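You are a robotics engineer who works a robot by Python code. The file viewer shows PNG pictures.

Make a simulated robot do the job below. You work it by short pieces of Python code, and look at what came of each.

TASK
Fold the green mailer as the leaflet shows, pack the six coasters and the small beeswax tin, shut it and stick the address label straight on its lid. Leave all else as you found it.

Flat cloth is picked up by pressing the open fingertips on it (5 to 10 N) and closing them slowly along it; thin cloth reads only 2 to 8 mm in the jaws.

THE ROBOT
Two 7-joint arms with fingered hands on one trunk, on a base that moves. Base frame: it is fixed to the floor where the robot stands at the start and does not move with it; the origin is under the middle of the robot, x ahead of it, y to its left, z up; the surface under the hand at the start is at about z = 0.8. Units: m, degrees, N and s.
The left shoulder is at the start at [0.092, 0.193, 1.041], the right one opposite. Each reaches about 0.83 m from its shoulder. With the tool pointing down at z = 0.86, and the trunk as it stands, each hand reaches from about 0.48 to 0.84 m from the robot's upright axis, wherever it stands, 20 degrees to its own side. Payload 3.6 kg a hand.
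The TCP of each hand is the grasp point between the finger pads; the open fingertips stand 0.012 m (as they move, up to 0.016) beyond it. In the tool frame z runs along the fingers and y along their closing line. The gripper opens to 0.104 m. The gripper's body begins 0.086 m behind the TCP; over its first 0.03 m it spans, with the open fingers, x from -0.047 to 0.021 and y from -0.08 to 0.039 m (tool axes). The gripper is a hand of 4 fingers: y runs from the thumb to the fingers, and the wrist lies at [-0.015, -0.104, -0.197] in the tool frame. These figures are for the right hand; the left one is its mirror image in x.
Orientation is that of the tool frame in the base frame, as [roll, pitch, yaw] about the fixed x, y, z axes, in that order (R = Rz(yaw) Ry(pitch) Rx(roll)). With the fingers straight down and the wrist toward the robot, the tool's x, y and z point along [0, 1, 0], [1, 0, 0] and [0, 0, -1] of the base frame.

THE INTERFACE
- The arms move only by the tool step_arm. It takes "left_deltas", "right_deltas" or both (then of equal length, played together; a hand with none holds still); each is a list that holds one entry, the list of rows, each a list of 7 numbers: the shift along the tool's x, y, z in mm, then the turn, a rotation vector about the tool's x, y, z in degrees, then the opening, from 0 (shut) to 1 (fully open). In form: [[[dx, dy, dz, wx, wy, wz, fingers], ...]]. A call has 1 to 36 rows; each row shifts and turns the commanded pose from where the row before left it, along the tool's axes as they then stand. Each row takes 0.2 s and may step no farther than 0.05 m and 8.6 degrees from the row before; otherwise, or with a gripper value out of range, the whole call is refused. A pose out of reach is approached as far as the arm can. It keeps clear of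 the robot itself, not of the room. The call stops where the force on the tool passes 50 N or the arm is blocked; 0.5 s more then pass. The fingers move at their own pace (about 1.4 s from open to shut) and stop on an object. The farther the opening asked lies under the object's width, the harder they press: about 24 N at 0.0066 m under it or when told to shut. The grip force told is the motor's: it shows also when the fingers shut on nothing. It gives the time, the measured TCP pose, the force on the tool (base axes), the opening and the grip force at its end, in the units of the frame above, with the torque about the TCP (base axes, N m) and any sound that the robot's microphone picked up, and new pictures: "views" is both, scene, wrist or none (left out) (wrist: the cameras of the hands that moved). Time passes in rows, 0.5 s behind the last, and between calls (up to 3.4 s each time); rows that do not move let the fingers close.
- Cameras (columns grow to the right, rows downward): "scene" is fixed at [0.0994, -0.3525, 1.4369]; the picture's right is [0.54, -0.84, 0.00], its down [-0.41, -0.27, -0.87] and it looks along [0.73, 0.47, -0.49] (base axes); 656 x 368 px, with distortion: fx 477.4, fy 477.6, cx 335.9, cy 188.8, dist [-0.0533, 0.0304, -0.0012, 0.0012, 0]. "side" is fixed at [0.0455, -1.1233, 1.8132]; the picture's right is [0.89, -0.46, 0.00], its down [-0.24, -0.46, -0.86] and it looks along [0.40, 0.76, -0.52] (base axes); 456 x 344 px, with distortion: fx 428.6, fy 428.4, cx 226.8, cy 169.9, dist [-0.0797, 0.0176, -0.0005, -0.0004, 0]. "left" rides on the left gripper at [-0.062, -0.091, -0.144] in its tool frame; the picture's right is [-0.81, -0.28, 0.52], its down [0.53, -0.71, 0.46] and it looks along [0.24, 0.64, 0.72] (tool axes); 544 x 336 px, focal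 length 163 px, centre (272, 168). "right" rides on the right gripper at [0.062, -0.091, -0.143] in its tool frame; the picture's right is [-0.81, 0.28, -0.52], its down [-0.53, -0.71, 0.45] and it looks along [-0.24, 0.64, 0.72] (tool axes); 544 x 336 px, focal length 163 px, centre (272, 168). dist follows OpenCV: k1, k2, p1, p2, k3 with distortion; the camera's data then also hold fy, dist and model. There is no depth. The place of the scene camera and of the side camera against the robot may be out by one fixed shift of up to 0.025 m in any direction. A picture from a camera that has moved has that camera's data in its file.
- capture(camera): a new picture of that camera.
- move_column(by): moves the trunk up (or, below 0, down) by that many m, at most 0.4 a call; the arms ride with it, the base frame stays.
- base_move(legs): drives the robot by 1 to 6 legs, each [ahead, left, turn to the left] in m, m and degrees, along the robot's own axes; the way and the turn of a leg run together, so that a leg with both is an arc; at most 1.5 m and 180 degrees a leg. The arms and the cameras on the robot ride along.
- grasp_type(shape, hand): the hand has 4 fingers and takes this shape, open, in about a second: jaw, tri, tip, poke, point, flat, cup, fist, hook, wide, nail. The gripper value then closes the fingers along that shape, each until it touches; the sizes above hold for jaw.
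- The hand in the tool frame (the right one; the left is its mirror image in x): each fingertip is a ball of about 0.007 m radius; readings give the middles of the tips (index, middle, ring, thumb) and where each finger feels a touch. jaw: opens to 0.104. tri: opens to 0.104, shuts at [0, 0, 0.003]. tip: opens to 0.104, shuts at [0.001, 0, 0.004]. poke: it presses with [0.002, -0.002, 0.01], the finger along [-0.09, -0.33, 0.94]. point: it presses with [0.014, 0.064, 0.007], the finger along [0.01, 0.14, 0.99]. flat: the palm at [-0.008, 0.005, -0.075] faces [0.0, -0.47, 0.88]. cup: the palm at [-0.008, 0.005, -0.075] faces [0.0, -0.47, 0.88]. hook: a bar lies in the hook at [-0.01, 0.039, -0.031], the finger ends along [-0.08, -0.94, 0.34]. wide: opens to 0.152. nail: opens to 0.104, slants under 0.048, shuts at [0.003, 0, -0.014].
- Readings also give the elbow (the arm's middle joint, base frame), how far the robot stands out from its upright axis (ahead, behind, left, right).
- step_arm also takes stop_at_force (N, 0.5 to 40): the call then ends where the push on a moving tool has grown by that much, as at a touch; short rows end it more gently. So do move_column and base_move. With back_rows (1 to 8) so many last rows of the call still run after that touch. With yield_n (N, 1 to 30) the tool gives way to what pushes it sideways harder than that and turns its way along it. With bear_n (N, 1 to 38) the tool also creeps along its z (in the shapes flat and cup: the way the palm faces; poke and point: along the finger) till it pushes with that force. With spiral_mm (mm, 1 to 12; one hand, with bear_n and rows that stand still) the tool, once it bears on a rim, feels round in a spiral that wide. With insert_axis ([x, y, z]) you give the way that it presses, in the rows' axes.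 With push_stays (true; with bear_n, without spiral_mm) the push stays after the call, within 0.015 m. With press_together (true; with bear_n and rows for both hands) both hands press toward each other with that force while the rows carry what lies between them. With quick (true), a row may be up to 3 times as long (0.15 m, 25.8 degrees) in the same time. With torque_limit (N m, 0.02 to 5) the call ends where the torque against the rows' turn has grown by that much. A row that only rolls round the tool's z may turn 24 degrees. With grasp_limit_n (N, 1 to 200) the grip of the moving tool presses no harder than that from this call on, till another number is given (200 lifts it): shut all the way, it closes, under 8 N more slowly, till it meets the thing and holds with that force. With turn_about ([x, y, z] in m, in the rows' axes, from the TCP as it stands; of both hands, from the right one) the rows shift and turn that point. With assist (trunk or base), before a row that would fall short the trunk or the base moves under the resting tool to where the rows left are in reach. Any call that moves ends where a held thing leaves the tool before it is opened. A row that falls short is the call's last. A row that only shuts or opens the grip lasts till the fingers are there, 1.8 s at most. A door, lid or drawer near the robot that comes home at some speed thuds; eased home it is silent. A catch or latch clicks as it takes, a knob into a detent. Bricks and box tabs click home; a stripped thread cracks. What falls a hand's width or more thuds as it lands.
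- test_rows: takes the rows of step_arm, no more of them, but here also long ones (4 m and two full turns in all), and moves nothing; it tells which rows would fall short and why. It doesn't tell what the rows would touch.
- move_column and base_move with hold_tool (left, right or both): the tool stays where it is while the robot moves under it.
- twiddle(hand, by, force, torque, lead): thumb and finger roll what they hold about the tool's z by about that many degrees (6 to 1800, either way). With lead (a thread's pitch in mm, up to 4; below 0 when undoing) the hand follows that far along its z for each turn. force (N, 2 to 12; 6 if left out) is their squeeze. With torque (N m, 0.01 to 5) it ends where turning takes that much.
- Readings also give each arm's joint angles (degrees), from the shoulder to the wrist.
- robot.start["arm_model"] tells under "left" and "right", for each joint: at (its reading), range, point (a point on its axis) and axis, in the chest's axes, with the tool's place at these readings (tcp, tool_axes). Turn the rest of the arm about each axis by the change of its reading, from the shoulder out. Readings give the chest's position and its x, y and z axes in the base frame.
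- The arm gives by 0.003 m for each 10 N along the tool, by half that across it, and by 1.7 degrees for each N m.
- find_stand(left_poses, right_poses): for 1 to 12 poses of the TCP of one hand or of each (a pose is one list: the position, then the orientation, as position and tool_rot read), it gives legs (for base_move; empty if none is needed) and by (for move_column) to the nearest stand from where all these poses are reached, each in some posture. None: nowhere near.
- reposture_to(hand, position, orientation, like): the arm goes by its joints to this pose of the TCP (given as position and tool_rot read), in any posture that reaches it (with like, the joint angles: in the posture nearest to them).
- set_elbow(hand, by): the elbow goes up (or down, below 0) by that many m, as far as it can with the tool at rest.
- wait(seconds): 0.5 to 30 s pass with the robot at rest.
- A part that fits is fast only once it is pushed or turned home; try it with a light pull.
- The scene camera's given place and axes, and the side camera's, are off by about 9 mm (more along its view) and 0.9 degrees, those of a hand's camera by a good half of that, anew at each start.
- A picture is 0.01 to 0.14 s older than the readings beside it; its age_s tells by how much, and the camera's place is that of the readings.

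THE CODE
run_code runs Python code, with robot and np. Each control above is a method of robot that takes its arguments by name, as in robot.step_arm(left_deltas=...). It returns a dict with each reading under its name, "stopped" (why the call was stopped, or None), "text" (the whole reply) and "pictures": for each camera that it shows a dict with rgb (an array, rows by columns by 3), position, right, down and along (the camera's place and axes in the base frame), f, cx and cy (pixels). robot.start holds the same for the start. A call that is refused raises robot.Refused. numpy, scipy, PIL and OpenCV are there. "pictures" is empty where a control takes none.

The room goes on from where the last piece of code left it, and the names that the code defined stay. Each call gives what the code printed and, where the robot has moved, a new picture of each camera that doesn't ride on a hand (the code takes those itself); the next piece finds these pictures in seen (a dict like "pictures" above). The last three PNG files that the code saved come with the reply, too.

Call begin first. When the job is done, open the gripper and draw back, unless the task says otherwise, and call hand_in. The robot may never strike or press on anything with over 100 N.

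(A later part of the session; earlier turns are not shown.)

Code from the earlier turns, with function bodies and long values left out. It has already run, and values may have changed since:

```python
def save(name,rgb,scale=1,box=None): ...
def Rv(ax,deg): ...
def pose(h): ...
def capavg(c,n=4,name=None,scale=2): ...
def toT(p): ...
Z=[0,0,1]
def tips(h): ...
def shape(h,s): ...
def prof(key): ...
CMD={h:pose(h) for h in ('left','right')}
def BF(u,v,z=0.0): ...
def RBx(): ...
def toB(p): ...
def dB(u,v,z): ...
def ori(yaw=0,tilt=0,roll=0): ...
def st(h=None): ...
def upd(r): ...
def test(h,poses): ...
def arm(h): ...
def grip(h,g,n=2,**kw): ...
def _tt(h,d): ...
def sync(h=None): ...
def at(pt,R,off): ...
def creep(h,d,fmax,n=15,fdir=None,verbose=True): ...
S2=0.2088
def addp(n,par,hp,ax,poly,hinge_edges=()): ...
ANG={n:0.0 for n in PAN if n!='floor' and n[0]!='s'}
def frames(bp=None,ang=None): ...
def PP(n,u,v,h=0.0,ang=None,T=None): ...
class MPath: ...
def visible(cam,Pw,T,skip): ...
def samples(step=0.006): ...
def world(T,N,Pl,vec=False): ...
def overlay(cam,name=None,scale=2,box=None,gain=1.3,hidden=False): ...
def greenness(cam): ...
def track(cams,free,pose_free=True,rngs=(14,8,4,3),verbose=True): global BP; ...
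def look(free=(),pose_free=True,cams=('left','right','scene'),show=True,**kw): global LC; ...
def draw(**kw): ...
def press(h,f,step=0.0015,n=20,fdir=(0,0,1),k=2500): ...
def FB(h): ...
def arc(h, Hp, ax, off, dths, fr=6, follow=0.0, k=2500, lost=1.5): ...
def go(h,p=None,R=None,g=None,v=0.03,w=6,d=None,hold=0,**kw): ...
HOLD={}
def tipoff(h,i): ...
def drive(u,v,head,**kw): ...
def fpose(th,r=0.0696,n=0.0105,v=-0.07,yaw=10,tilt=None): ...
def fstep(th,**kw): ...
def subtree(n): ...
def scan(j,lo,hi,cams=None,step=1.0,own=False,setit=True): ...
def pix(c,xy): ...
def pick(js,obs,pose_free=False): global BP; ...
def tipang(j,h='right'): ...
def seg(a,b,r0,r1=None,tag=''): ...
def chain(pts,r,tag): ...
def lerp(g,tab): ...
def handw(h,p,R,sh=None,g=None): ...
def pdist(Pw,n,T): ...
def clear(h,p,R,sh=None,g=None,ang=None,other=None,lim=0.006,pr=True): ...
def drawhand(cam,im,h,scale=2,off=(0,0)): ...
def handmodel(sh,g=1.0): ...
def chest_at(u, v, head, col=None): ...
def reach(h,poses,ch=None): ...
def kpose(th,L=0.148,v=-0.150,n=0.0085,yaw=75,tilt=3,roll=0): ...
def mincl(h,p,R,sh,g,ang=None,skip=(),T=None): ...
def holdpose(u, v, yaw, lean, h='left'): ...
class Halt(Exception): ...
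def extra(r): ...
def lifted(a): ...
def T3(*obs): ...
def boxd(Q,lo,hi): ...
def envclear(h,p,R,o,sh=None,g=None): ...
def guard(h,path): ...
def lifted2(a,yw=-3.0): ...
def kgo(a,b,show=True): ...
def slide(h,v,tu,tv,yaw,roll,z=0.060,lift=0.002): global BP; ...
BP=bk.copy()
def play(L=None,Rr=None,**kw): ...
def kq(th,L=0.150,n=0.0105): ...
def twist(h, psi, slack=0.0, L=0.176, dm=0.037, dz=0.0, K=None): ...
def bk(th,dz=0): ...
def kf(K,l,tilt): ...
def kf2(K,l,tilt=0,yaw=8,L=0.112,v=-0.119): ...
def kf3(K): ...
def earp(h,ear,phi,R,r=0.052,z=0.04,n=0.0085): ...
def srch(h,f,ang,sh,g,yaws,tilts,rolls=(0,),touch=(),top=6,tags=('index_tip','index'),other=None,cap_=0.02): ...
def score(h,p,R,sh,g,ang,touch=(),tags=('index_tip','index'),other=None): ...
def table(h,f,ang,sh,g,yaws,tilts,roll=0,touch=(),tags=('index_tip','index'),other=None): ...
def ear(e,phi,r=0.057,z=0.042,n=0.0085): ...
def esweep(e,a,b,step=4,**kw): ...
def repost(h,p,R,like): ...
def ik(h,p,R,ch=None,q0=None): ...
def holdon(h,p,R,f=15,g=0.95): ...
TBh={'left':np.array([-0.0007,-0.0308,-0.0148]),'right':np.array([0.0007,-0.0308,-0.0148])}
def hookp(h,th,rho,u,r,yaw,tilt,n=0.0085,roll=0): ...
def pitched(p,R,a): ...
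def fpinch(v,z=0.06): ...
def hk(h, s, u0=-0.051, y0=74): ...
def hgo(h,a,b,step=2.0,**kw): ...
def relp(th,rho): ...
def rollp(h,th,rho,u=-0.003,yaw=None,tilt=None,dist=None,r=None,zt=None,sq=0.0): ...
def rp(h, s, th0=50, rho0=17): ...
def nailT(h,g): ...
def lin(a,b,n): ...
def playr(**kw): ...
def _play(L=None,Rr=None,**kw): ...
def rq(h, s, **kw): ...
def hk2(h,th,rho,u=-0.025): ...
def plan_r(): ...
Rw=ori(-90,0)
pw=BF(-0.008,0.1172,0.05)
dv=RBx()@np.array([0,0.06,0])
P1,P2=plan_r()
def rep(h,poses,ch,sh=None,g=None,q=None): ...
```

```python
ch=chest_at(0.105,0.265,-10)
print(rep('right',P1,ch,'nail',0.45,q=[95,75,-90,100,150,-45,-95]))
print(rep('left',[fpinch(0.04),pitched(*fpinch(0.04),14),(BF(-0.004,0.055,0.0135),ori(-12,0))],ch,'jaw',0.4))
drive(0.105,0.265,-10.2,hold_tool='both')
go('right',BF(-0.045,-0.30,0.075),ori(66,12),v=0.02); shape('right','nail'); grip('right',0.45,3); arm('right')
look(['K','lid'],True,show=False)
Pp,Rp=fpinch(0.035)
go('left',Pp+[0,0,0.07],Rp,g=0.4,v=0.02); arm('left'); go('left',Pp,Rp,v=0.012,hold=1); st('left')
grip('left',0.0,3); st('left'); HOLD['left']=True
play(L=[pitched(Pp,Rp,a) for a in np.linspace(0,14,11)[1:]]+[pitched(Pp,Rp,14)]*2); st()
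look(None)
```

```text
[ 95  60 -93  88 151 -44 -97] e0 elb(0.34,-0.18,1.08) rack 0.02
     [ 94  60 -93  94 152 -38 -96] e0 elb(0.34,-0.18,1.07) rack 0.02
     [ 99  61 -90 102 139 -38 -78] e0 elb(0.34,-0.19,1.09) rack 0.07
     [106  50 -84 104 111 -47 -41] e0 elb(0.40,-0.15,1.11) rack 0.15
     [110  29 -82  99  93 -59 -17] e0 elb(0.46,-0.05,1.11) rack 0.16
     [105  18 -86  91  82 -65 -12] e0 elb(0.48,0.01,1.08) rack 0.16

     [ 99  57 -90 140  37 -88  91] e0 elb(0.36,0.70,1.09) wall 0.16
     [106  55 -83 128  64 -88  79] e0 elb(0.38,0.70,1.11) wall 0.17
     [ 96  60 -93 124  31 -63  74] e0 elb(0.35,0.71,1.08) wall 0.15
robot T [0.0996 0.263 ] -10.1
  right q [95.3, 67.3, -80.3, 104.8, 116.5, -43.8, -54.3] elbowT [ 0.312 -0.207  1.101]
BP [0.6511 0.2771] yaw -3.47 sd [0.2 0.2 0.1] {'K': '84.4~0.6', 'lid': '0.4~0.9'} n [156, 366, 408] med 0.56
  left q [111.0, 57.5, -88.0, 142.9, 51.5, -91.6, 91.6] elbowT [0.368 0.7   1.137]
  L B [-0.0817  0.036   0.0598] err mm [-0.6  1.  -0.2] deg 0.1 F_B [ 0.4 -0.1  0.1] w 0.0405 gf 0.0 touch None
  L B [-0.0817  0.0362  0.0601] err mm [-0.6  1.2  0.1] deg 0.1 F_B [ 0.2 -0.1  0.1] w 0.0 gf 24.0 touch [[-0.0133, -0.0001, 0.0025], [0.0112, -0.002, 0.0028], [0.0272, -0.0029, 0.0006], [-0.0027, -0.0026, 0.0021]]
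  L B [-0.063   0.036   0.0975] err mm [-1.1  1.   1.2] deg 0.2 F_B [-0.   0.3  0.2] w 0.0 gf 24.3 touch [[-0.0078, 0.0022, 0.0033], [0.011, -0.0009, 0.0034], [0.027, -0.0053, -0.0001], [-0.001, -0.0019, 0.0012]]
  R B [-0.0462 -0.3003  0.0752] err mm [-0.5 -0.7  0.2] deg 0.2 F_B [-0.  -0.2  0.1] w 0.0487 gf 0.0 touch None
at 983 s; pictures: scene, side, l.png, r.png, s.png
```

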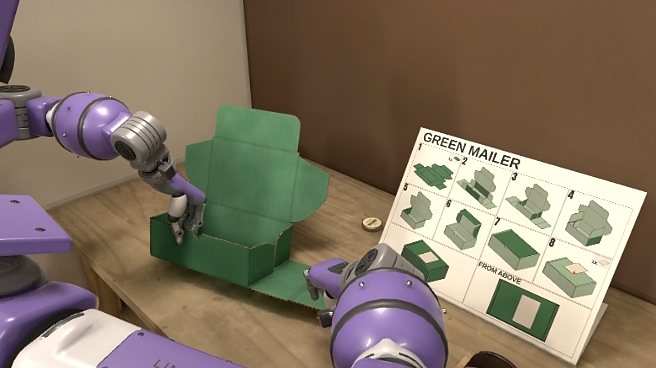

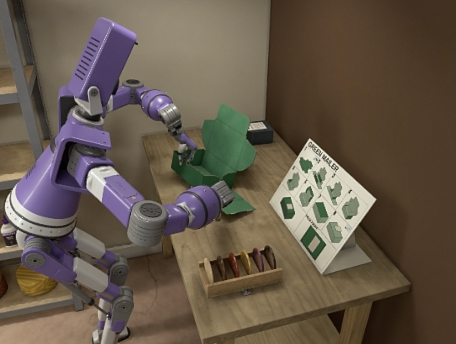

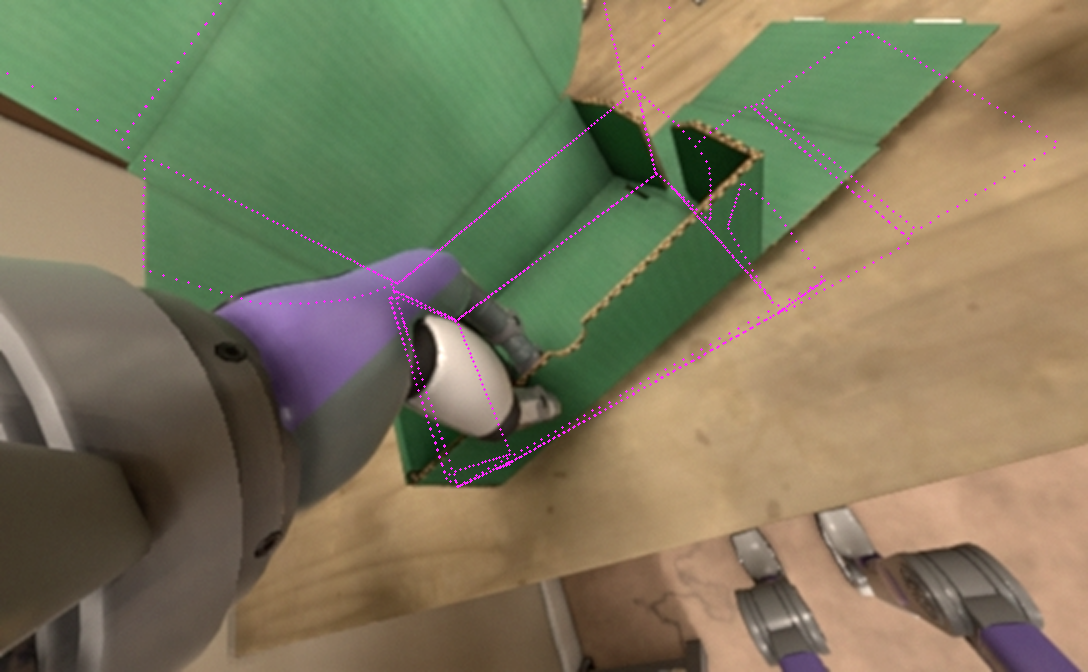

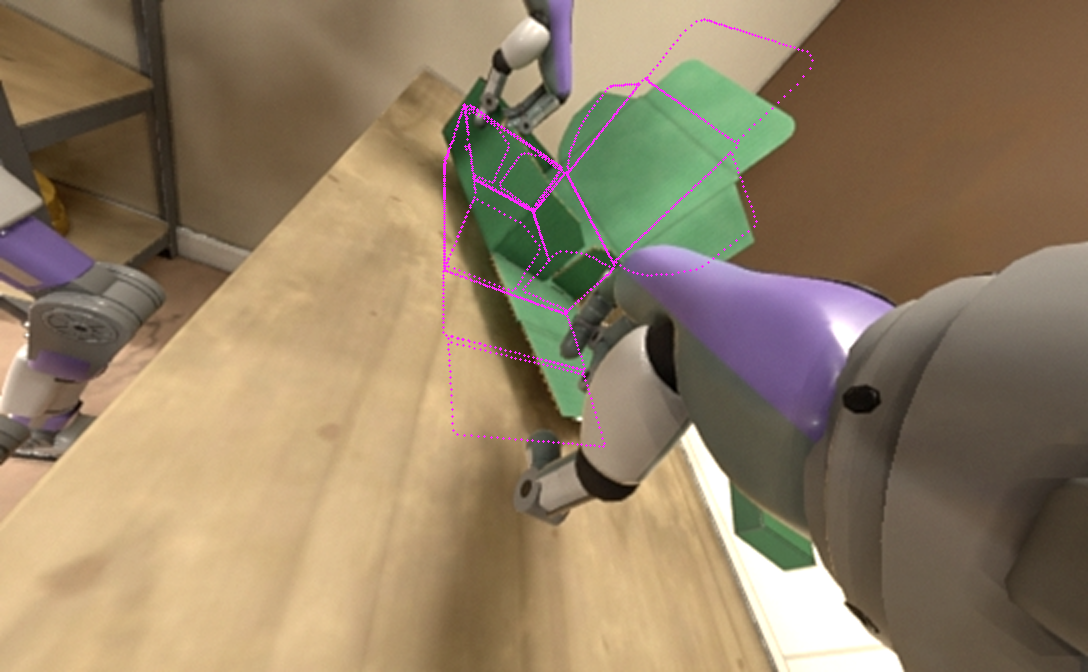

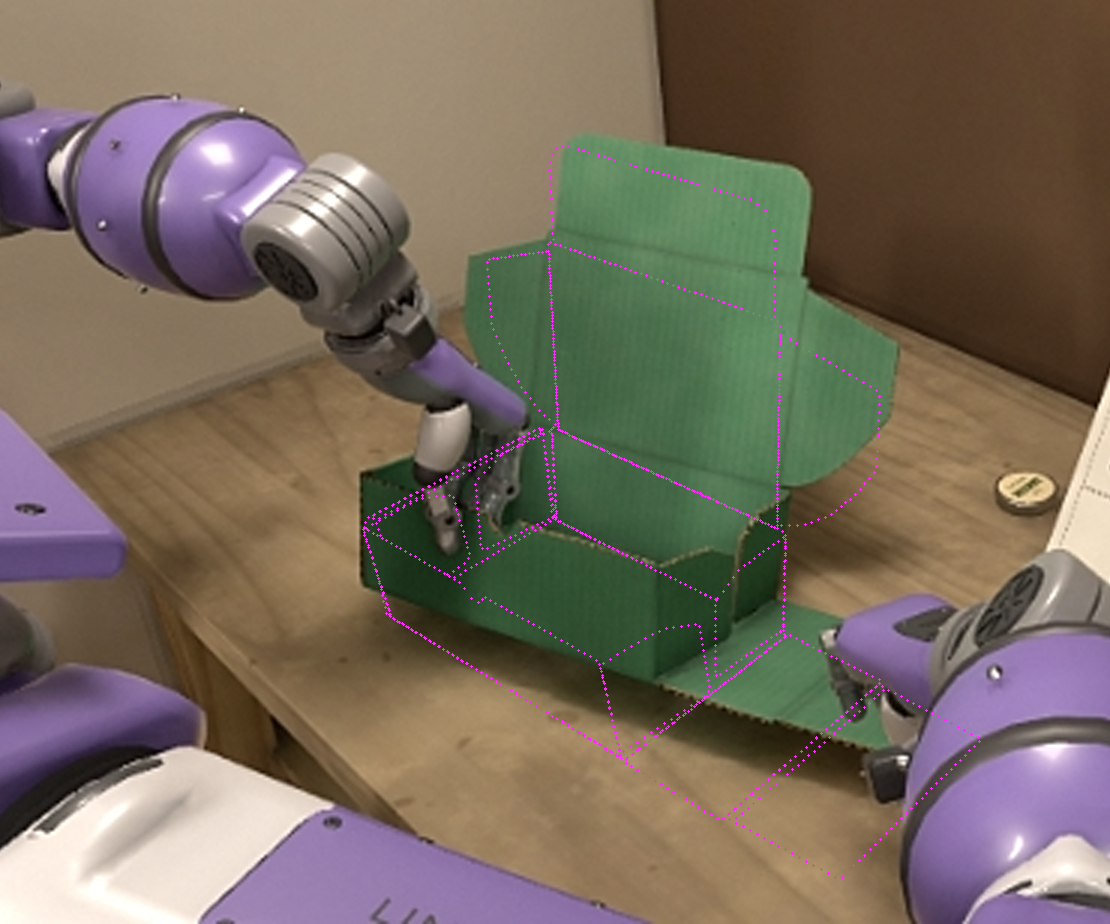

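```python
a=T3(('left',(998,27)),('right',(562,415))); print(a)
b=T3(('left',(760,157)),('scene',(659,567))); print(b)
c=T3(('left',(410,480)),('scene',(362,475))); print(c)
d=b[0]-c[0]; print('yaw',np.degrees(np.arctan2(d[0],-d[1])))
```

```text
(array([-0.0047, -0.2839,  0.0378]), [0.63, 0.41])
(array([-0.0283, -0.1159,  0.1177]), [0.62, 0.29])
(array([-0.0723,  0.1182,  0.1165]), [1.6, 0.8])
yaw 10.664374119404753
at 983 s; pictures: none, as the robot has not moved
```

```python
p0,R0=CMD['left']; go('left',p0,Rv(Z,-10)@R0,w=1.2,hold=2); st('left')
look(None)
```

```text
L B [-0.063   0.0361  0.097 ] err mm [-1.1  1.1  0.7] deg 0.1 F_B [ 0.4  0.5 -0.2] w 0.0 gf 24.0 touch [[-0.0074, 0.002, 0.0045], [0.0099, -0.0011, 0.0042], [0.0265, -0.0053, 0.0005], [-0.0008, -0.0021, 0.0023]]
at 986 s; pictures: scene, side, l.png, r.png, s.png
```

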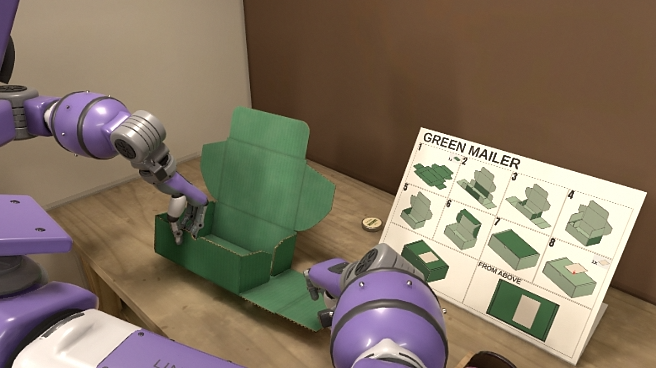

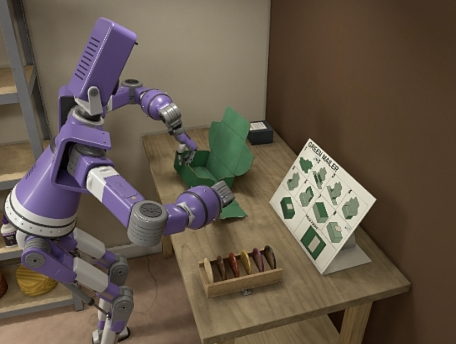

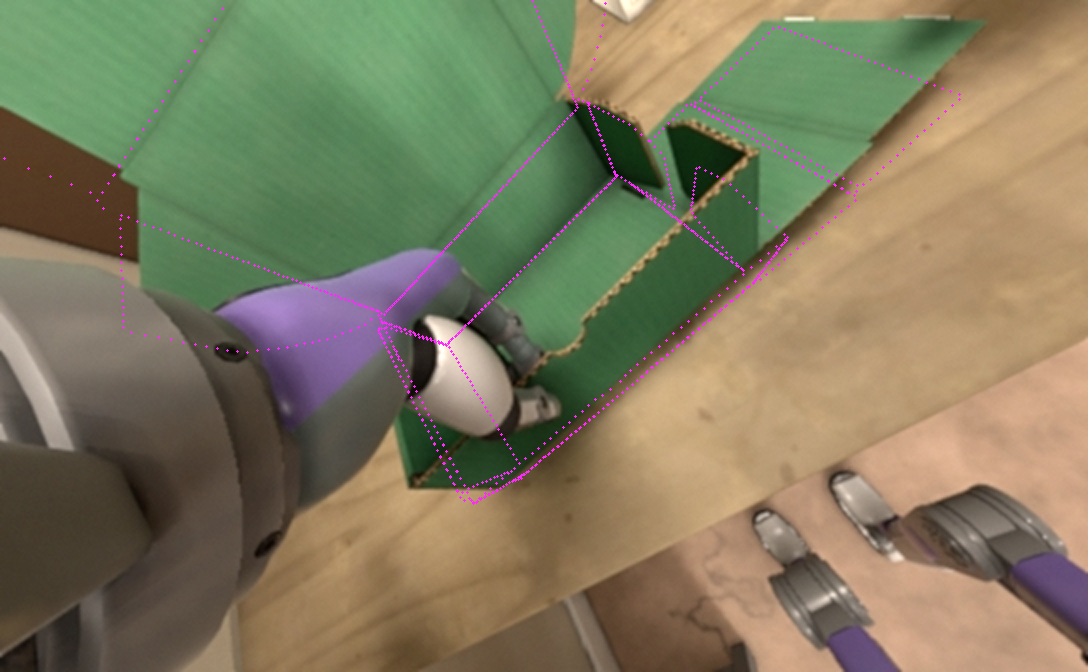

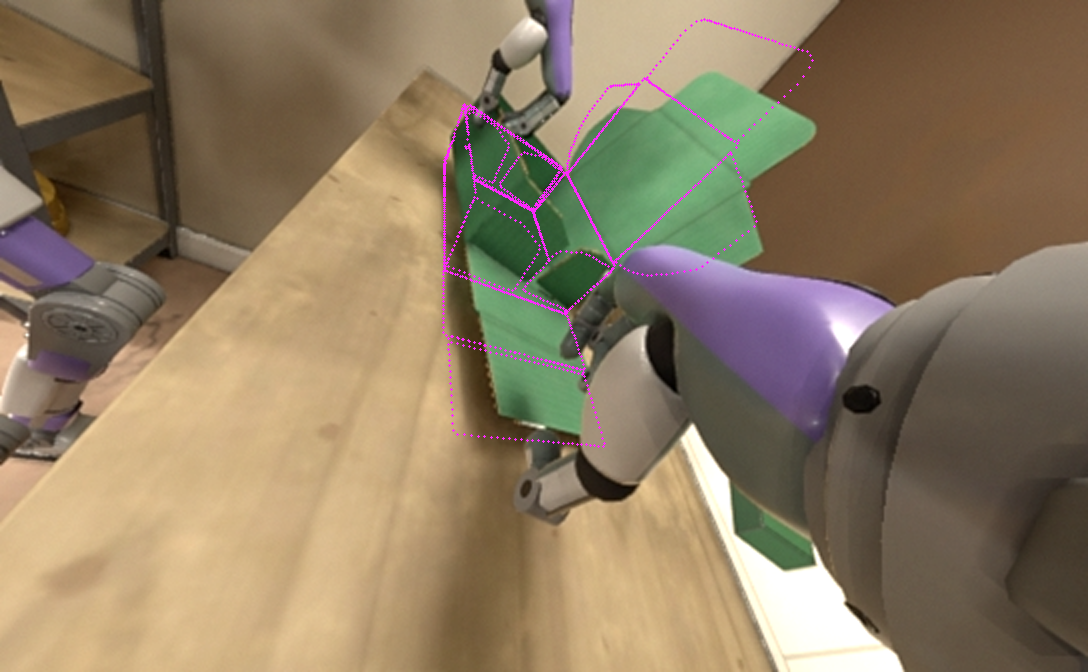

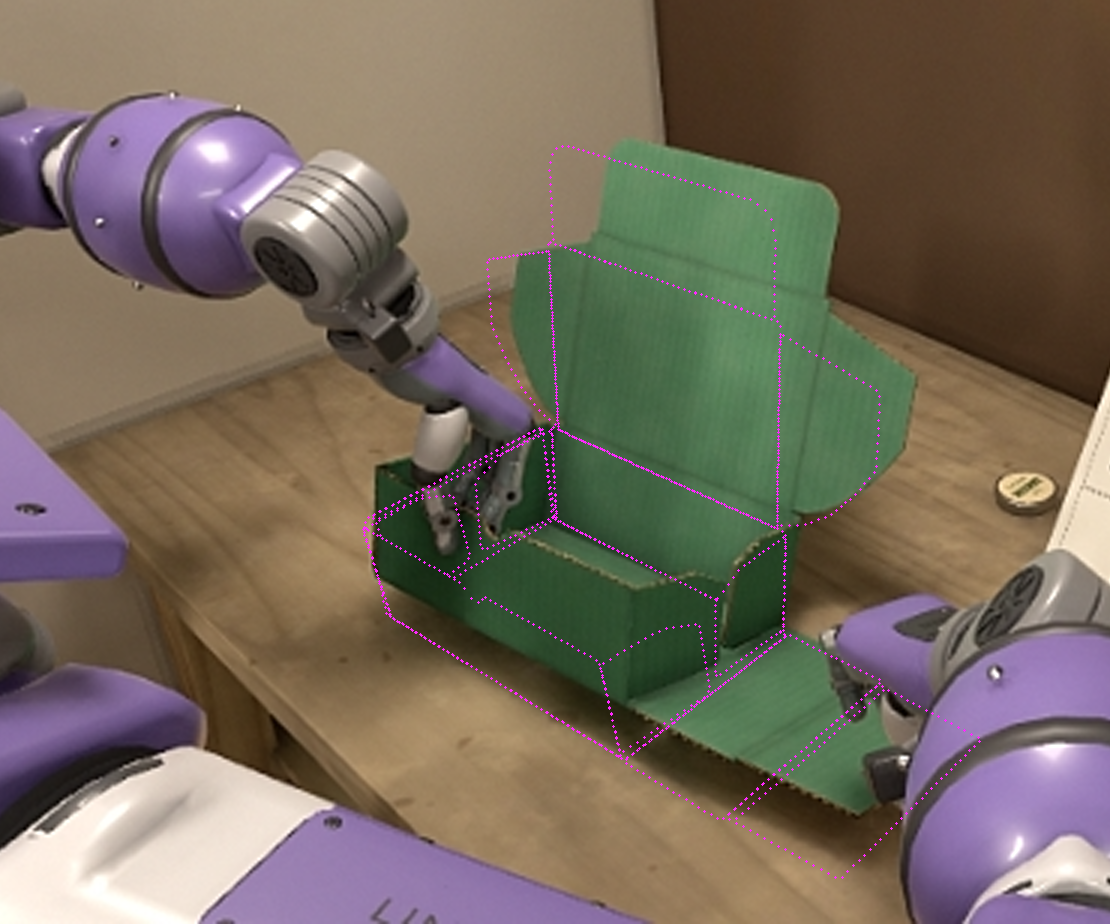

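```python
a=T3(('left',(985,22)),('right',(499,412)),('scene',(855,813))); print(a)
cu,cv_,cz=a[0]
assert cz>0.034 and abs(cv_+0.287)<0.01
Rh=ori(74,26); uu=cu+0.018
go('right',at(BF(uu,cv_-0.027,0.048),Rh,TBh['right']),Rh,v=0.012); go('right',at(BF(uu,cv_-0.027,0.0195),Rh,TBh['right']),Rh,v=0.008,hold=1); st('right')
go('right',at(BF(uu,cv_+0.011,0.0195),Rh,TBh['right']),Rh,v=0.008,hold=2); st('right'); arm('right')
def pit2(a): p,R=pitched(Pp,Rp,a); return p,pitched(Pp,Rv(Z,-10)@Rp,a)[1]
play(L=[pit2(a) for a in np.linspace(14,0,13)[1:]]+[pit2(0)]*2); st()
look(None)
```

```text
(array([-0.0556, -0.2878,  0.0397]), [1.13, 1.71, 0.76])
Traceback (most recent call last):
  File "code27", line 7, in go
    r=_go(h,p,R,g,v,w,None,hold,**kw)
  File "code17", line 31, in go
    return play(**{('L' if h=='left' else 'Rr'):pa},**kw)
  File "code68", line 4, in play
    if Rr is not None: guard('right',Rr)
                       ~~~~~^^^^^^^^^^^^
  File "code53", line 23, in guard
    if d<0.012 and n not in ALLOW: raise Halt('%s arm near %s: %.3f'%(h,n,d))
                                   ^^^^^^^^^^^^^^^^^^^^^^^^^^^^^^^^^^^^^^^^^^
Halt: right arm near rack: 0.011
at 987 s; pictures: scene, side
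```

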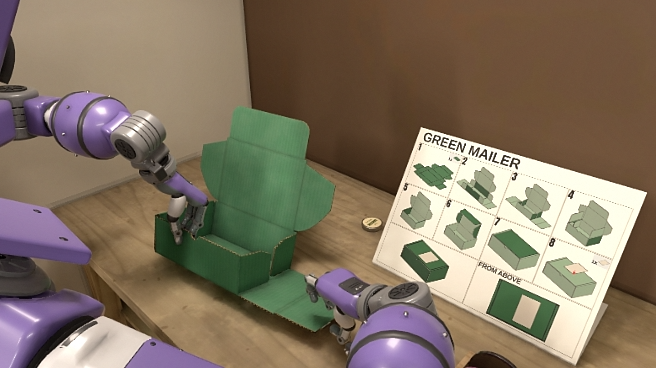

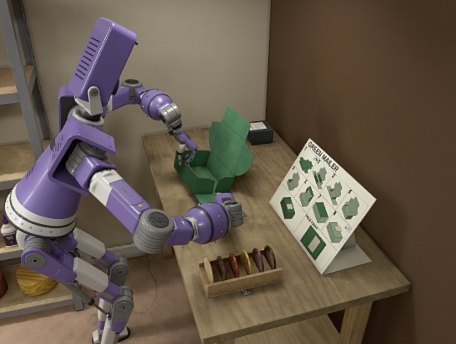

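```python
Rh=ori(73,23)
print(rep('right',[(at(BF(uu,cv_-0.017,0.0195),Rh,TBh['right']),Rh)],None)); arm('right')
go('right',at(BF(uu,cv_-0.017,0.048),Rh,TBh['right']),Rh,v=0.012); go('right',at(BF(uu,cv_-0.017,0.0195),Rh,TBh['right']),Rh,v=0.008,hold=2); st('right')
go('right',at(BF(uu,cv_+0.011,0.0195),Rh,TBh['right']),Rh,v=0.008,hold=2); st('right'); arm('right')
def pit2(a): p,R=pitched(Pp,Rp,a); return p,pitched(Pp,Rv(Z,-10)@Rp,a)[1]
play(L=[pit2(a) for a in np.linspace(14,0,13)[1:]]+[pit2(0)]*2); st()
look(None)
```

```text
[ 93  58 -91  88 147 -42 -92] e0 elb(0.35,-0.18,1.08) rack 0.03
  right q [81.6, 59.1, -71.0, 88.1, 138.3, -50.9, -86.1] elbowT [ 0.326 -0.186  1.058]
  R B [-0.0282 -0.2727  0.0175] err mm [-1.2 -0.3 -0.4] deg 0.1 F_B [ 0.3  0.4 -0.1] w 0.0487 gf 0.0 touch None
  R B [-0.0261 -0.2442  0.0185] err mm [0.8 0.1 0.6] deg 0.1 F_B [ 0.2 -0.1 -0.3] w 0.0487 gf 0.1 touch None
  right q [81.9, 55.1, -75.5, 90.8, 131.0, -42.5, -80.0] elbowT [ 0.341 -0.17   1.048]
  L B [-0.0811  0.0354  0.0612] err mm [-0.   0.4  1.2] deg 0.4 F_B [0.3 0.  1.3] w 0.0 gf 23.9 touch [[-0.0077, 0.0025, 0.0034], [0.0101, -0.0009, 0.004], [0.0257, -0.005, -0.0003], [-0.0002, -0.0032, 0.0024]]
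  R B [-0.0263 -0.2445  0.0184] err mm [ 0.7 -0.2  0.5] deg 0.1 F_B [-0.1  0.3 -0.2] w 0.0482 gf 0.0 touch [None, None, None, [0.0007, -0.0282, -0.0216]]
at 993 s; pictures: scene, side, l.png, r.png, s.png
```

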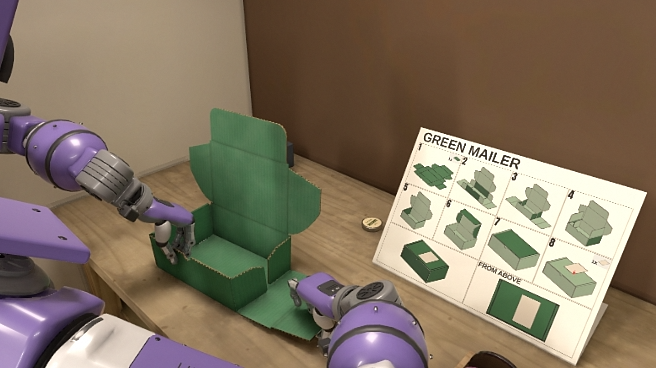

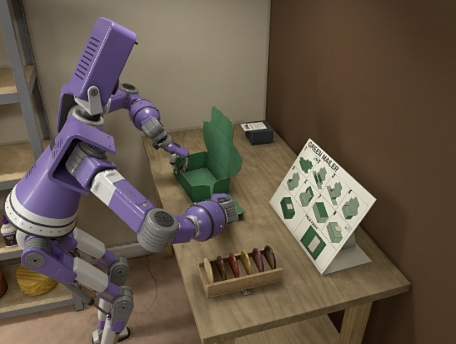

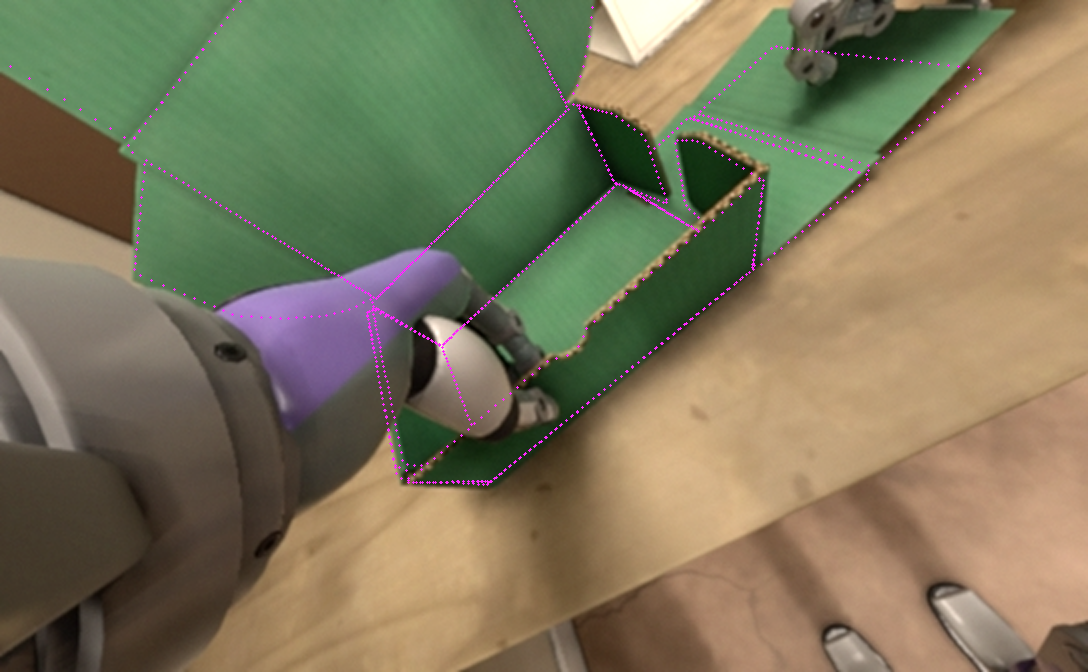

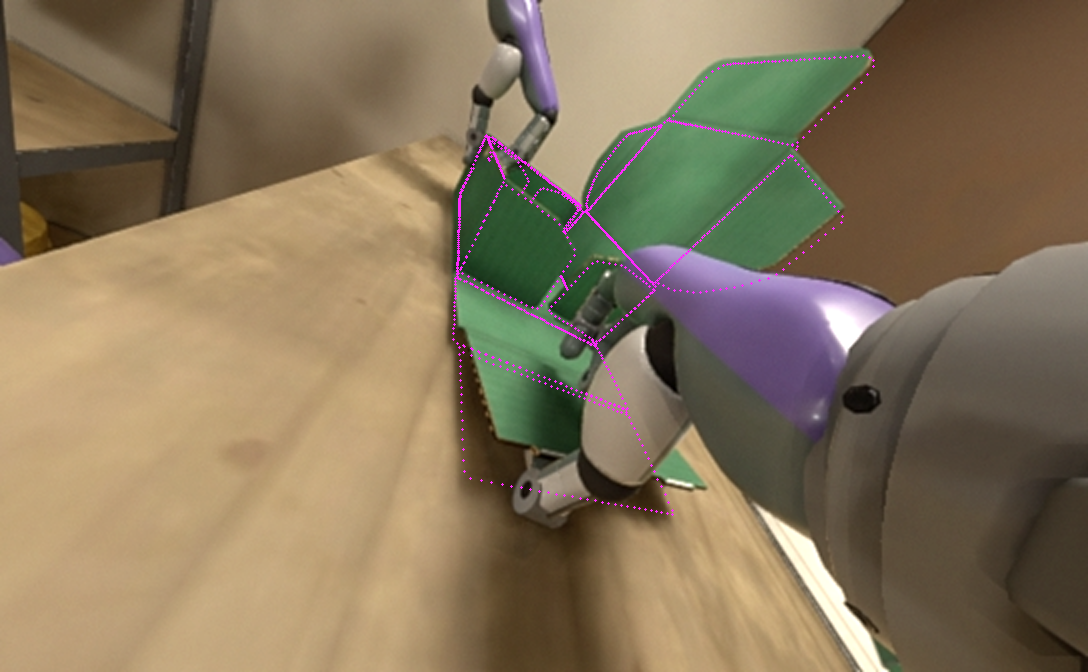

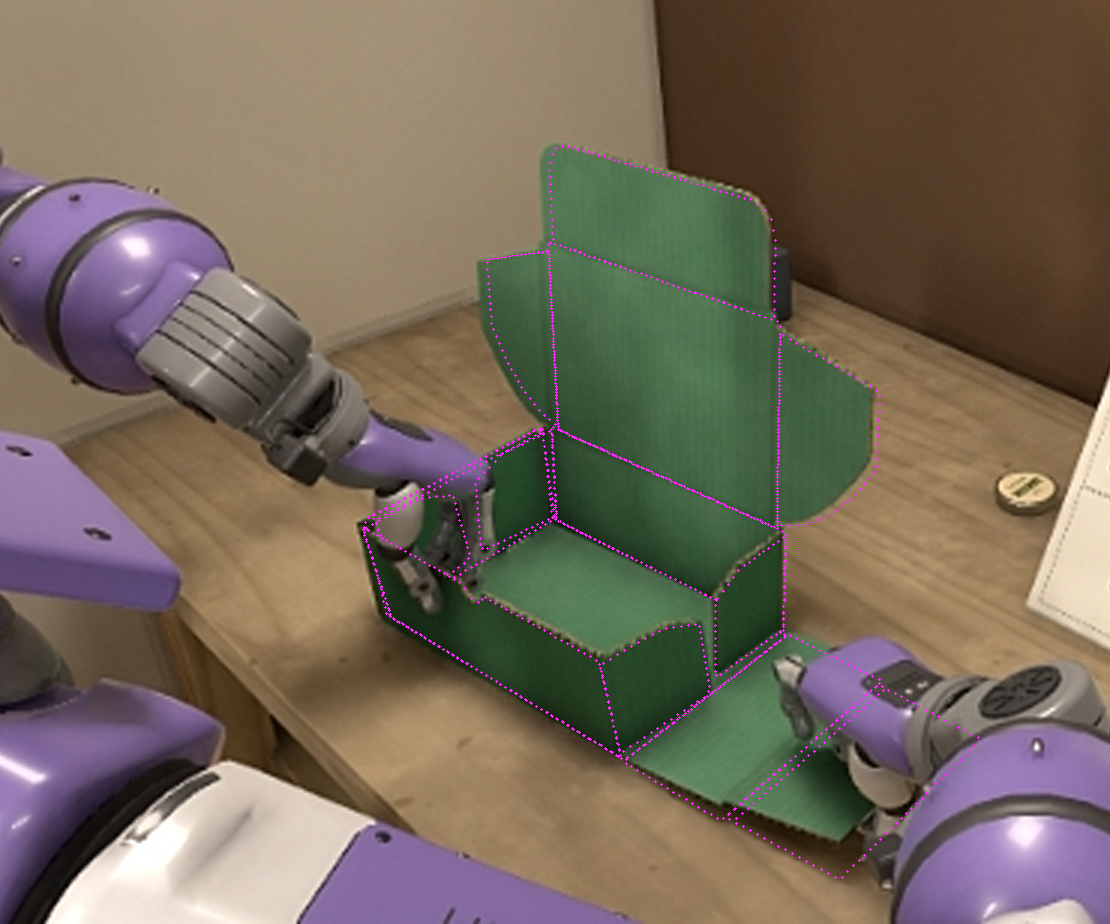

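```python
HOLD['left']=False; grip('left',0.12,2); grip('left',0.4,2)
ANG['or']=6; ANG['ir']=7; look(['K','lid','or','ir'],True,show=False)
go('left',d=[0,0,0.055],v=0.012)
pF,RF=BF(-0.004,0.052,0.0135),ori(-12,0); clear('left',pF+[0,0,0.008],RF,'jaw',0.7,lim=0.012)
go('left',pF+[0,0,0.10],RF,g=0.7,v=0.02); go('left',pF+[0,0,0.012],RF,v=0.015); go('left',pF+[0,0,0.002],RF,v=0.003,hold=2); press('left',15)
look(['K','lid','or','ir'],True); st('right'); print(toB(tips('right')[3]))
oth=handw('left',*pose('left'))
for th,rho in [(50,20),(90,40),(90,65),(90,80),(90,95),(90,110)]:
    p,R,g=hk2('right',th,rho); clear('right',p,R,'nail',g,ang={'or':th,'ir':rho},other=oth,lim=0.008)
```

```text
BP [0.6473 0.2764] yaw -2.61 sd [0.2 0.3 0.1] {'K': '84.2~0.5', 'lid': '0.9~0.7', 'or': '6.2~0.6', 'ir': '6.3~1.3'} n [164, 345, 304] med 0.48
    middle/floor:7 thumb/floor:8 middle_tip/floor:8 index/floor:8 index_tip/floor:9 middle/table:9 thumb_tip/floor:10 middle_tip/table:10 index/table:10 ring/floor:11 thumb/table:11 index_tip/table:11 ring_tip/floor:12
  L B [-0.0023  0.0513  0.0153] err mm [ 1.7 -0.7  8.5] deg 0.5 F_B [-0.3  2.6 14.2] w 0.0743 gf 0.1 touch [None, [0.0088, 0.0432, 0.0122], None, [-0.0032, -0.0508, 0.0117]]
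BP [0.6474 0.2774] yaw -2.77 sd [0.2 0.4 0.1] {'K': '84.6~0.5', 'lid': '-0.2~0.7', 'or': '6.5~0.5', 'ir': '6.9~1.0'} n [147, 301, 335] med 0.54
  R B [-0.0268 -0.2446  0.0171] err mm [-0.6 -0.5 -0.8] deg 0.1 F_B [ 0.  -0.4 -0.6] w 0.0463 gf 0.1 touch [None, None, None, [0.0018, -0.0263, -0.0207]]
[-0.0385 -0.2755  0.0193]
    thumb/ir:-2 thumb_tip/ir:0
    thumb/ir:-2 thumb_tip/ir:-1 curl/ir:4
    thumb/ir:-2 thumb_tip/ir:-1 curl/ir:6
    thumb/ir:-2 thumb_tip/ir:-1 index/other:1
    thumb/ir:-2 thumb_tip/ir:-1 index/other:0
    thumb/ir:-3 thumb_tip/ir:-1 index_tip/ir:3 index/ir:3
at 1006 s; pictures: scene, side, l.png, r.png, s.png
```

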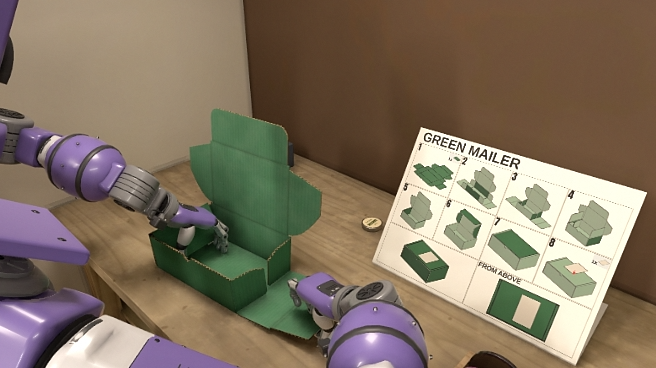

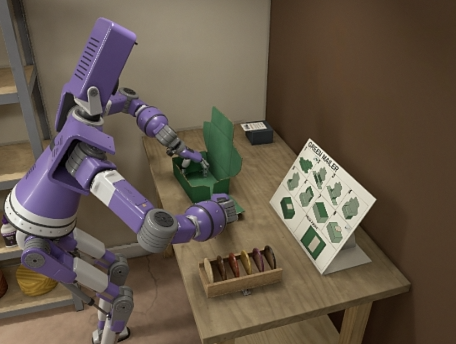

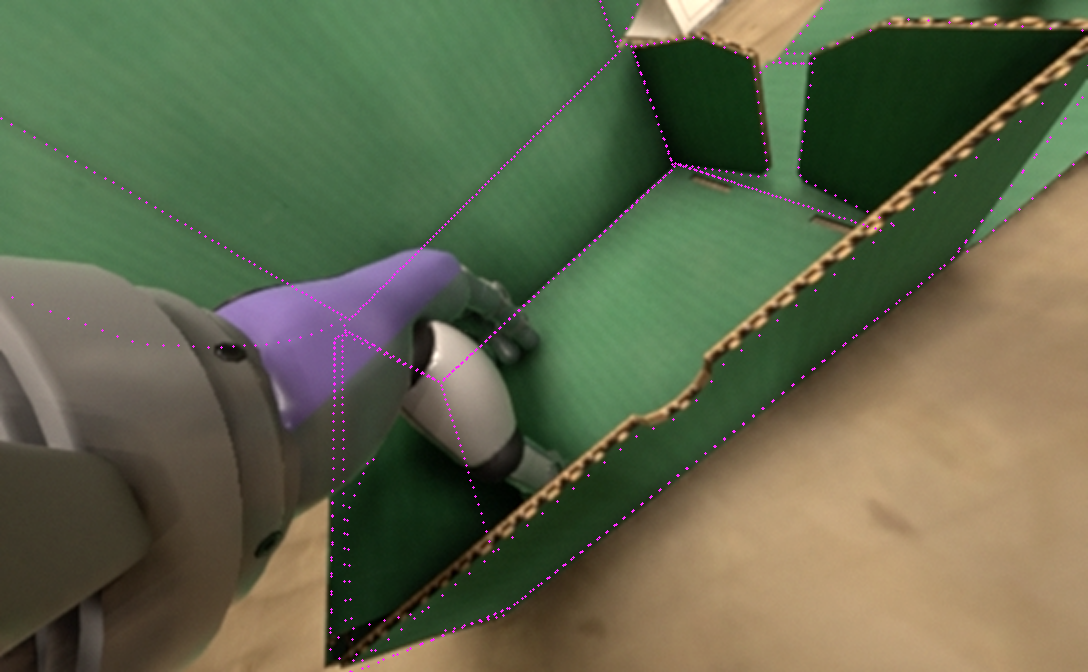

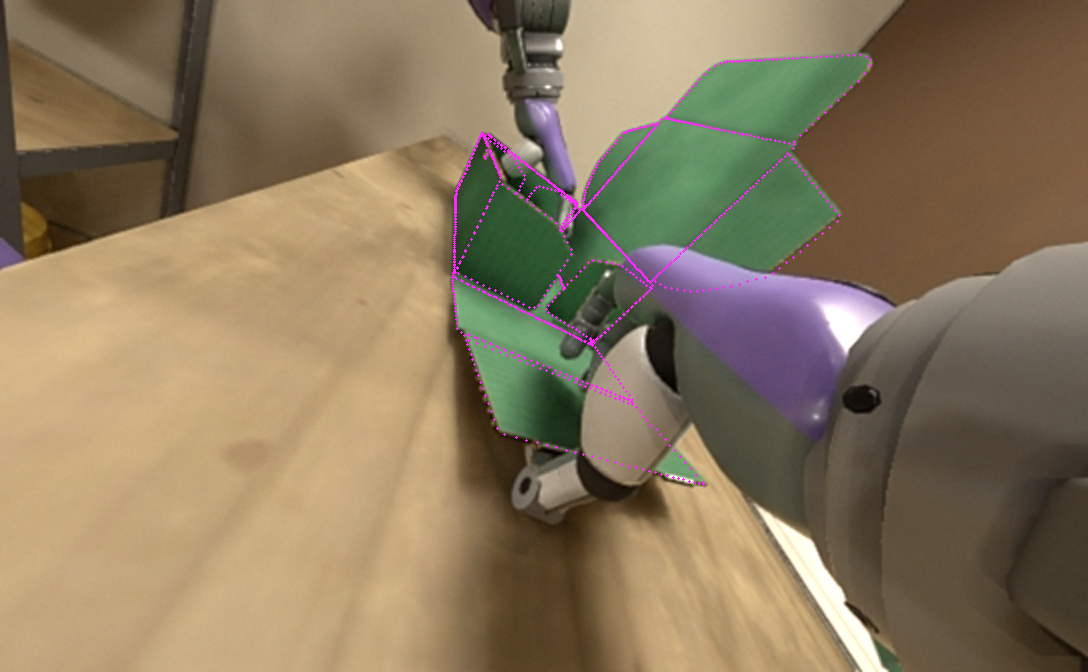

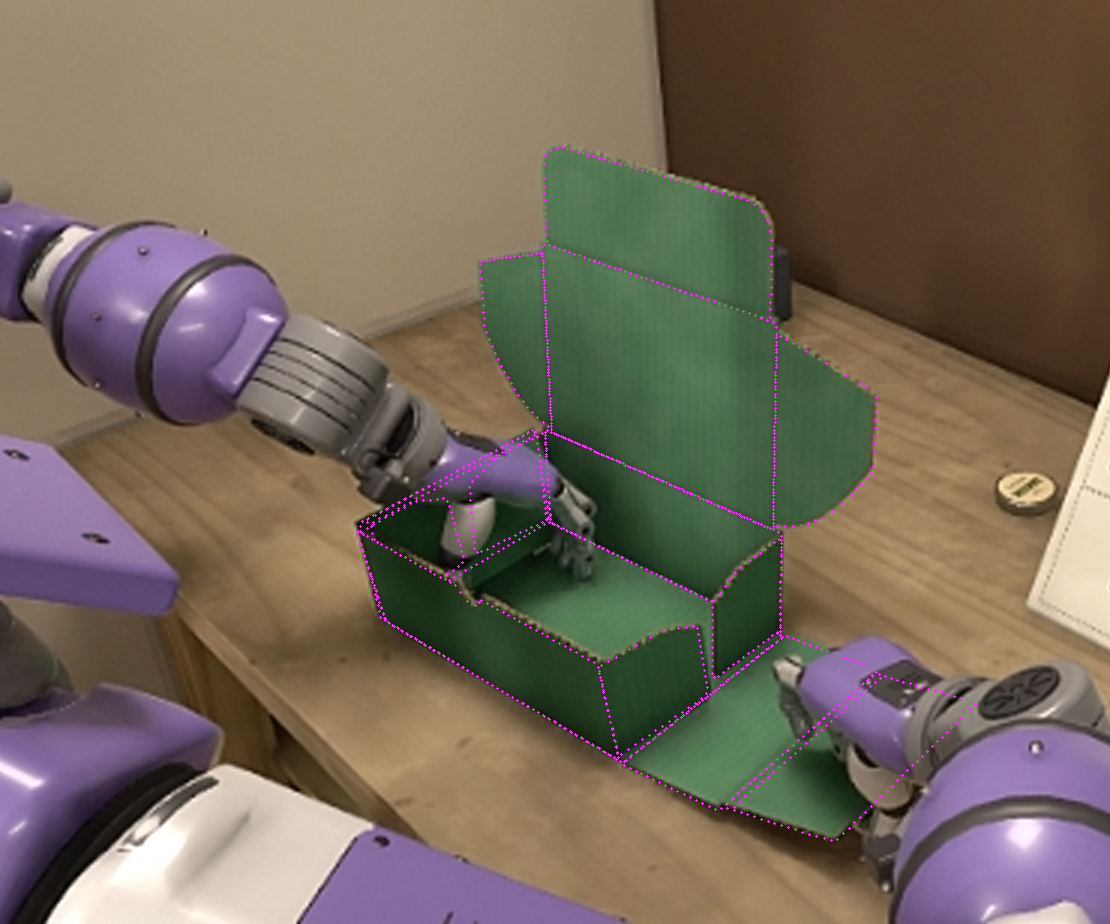

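```python
c=capavg('scene'); im=np.clip((c['rgb']/255.)**0.6*255,0,255).astype(np.uint8); save('s.png',im,10,(140,195,250,290))
c=capavg('left'); im=np.clip((c['rgb']/255.)**0.55*255,0,255).astype(np.uint8); save('l.png',im,4,(140,130,380,336))
```

```text
at 1006 s; pictures: s.png, l.png
```

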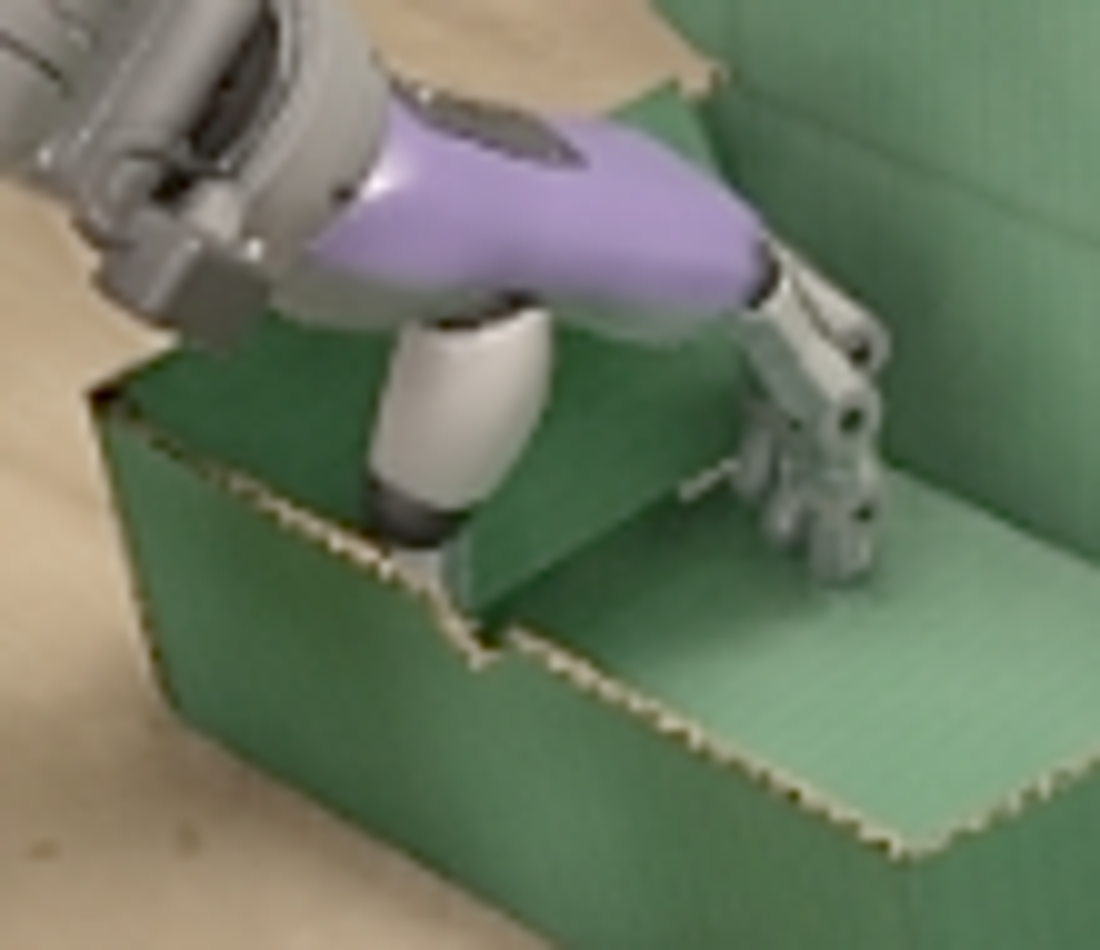

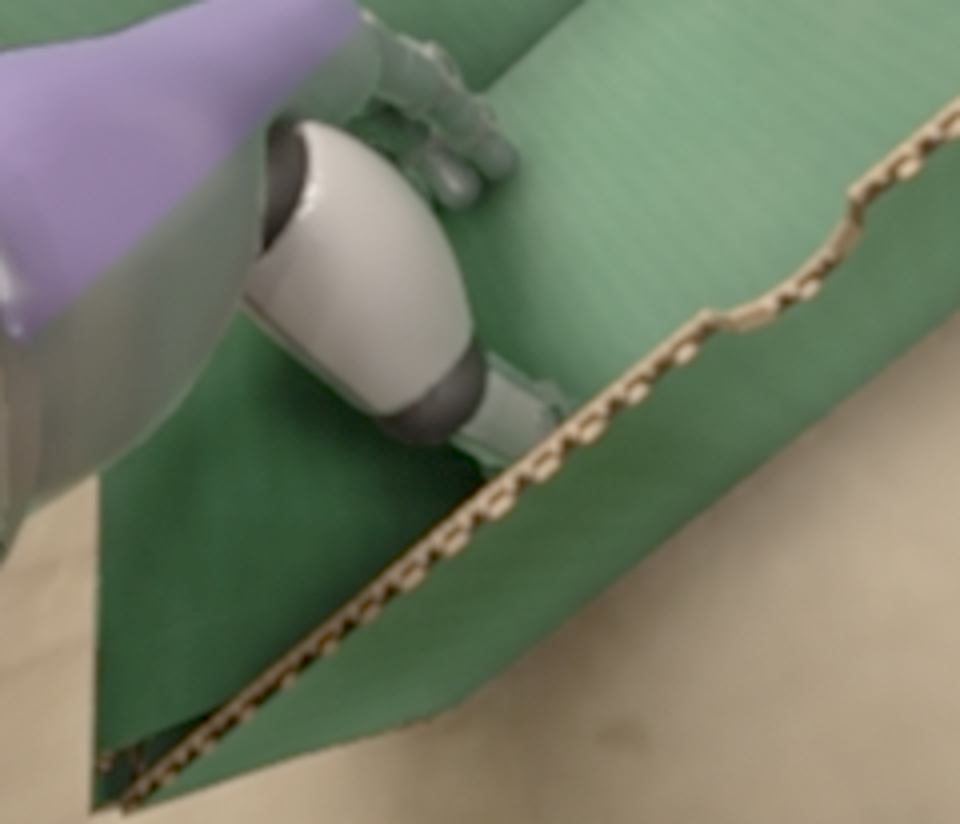

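```python
ANG['il']=160
kw=dict(u0=-0.0385,y0=73)
hgo('right',6,50,**kw); look(['or','ir'],True,show=False)
hgo('right',50,88,**kw); ANG['ir']=20; ANG['or']=89; look(['or','ir','K','lid'],True)
```

```text
L B [-0.0029  0.0501  0.0141] err mm [ 1.4 -1.   7.3] deg 0.6 F_B [-0.4  0.7 13.3] w 0.0701 gf 0.4 touch [[-0.0107, 0.0454, 0.0117], [0.0091, 0.0425, 0.012], None, [-0.0031, -0.0496, 0.011]]
  R B [-0.0207 -0.1694  0.119 ] err mm [-0.4  0.5 -2. ] deg 0.2 F_B [-0.  -1.  -0.1] w 0.0467 gf 0.1 touch [None, None, None, [0.0026, -0.024, -0.0163]]
BP [0.6475 0.2768] yaw -2.64 sd [0.1 0.3 0.1] {'or': '49.9~0.4', 'ir': '27.1~1.4'} n [137, 205, 250] med 0.66
  L B [-0.0027  0.0505  0.0141] err mm [ 1.5 -1.1  7.3] deg 0.6 F_B [-0.1  1.1 13. ] w 0.0702 gf 0.6 touch [[-0.0103, 0.046, 0.0122], [0.0087, 0.0427, 0.0123], None, [-0.0021, -0.0504, 0.0107]]
  R B [-0.0179 -0.0765  0.1326] err mm [-0.  -0.2 -1.4] deg 0.3 F_B [-0.2 -1.6  0.5] w 0.0476 gf 0.1 touch [None, None, None, [0.0073, -0.0274, -0.0079]]
BP [0.6477 0.2769] yaw -2.63 sd [0.1 0.3 0.1] {'or': '90.4~0.6', 'ir': '22.1~12.6', 'K': '84.3~0.6', 'lid': '-0.1~0.8'} n [135, 271, 90] med 1.03
at 1017 s; pictures: scene, side, l.png, r.png, s.png
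```

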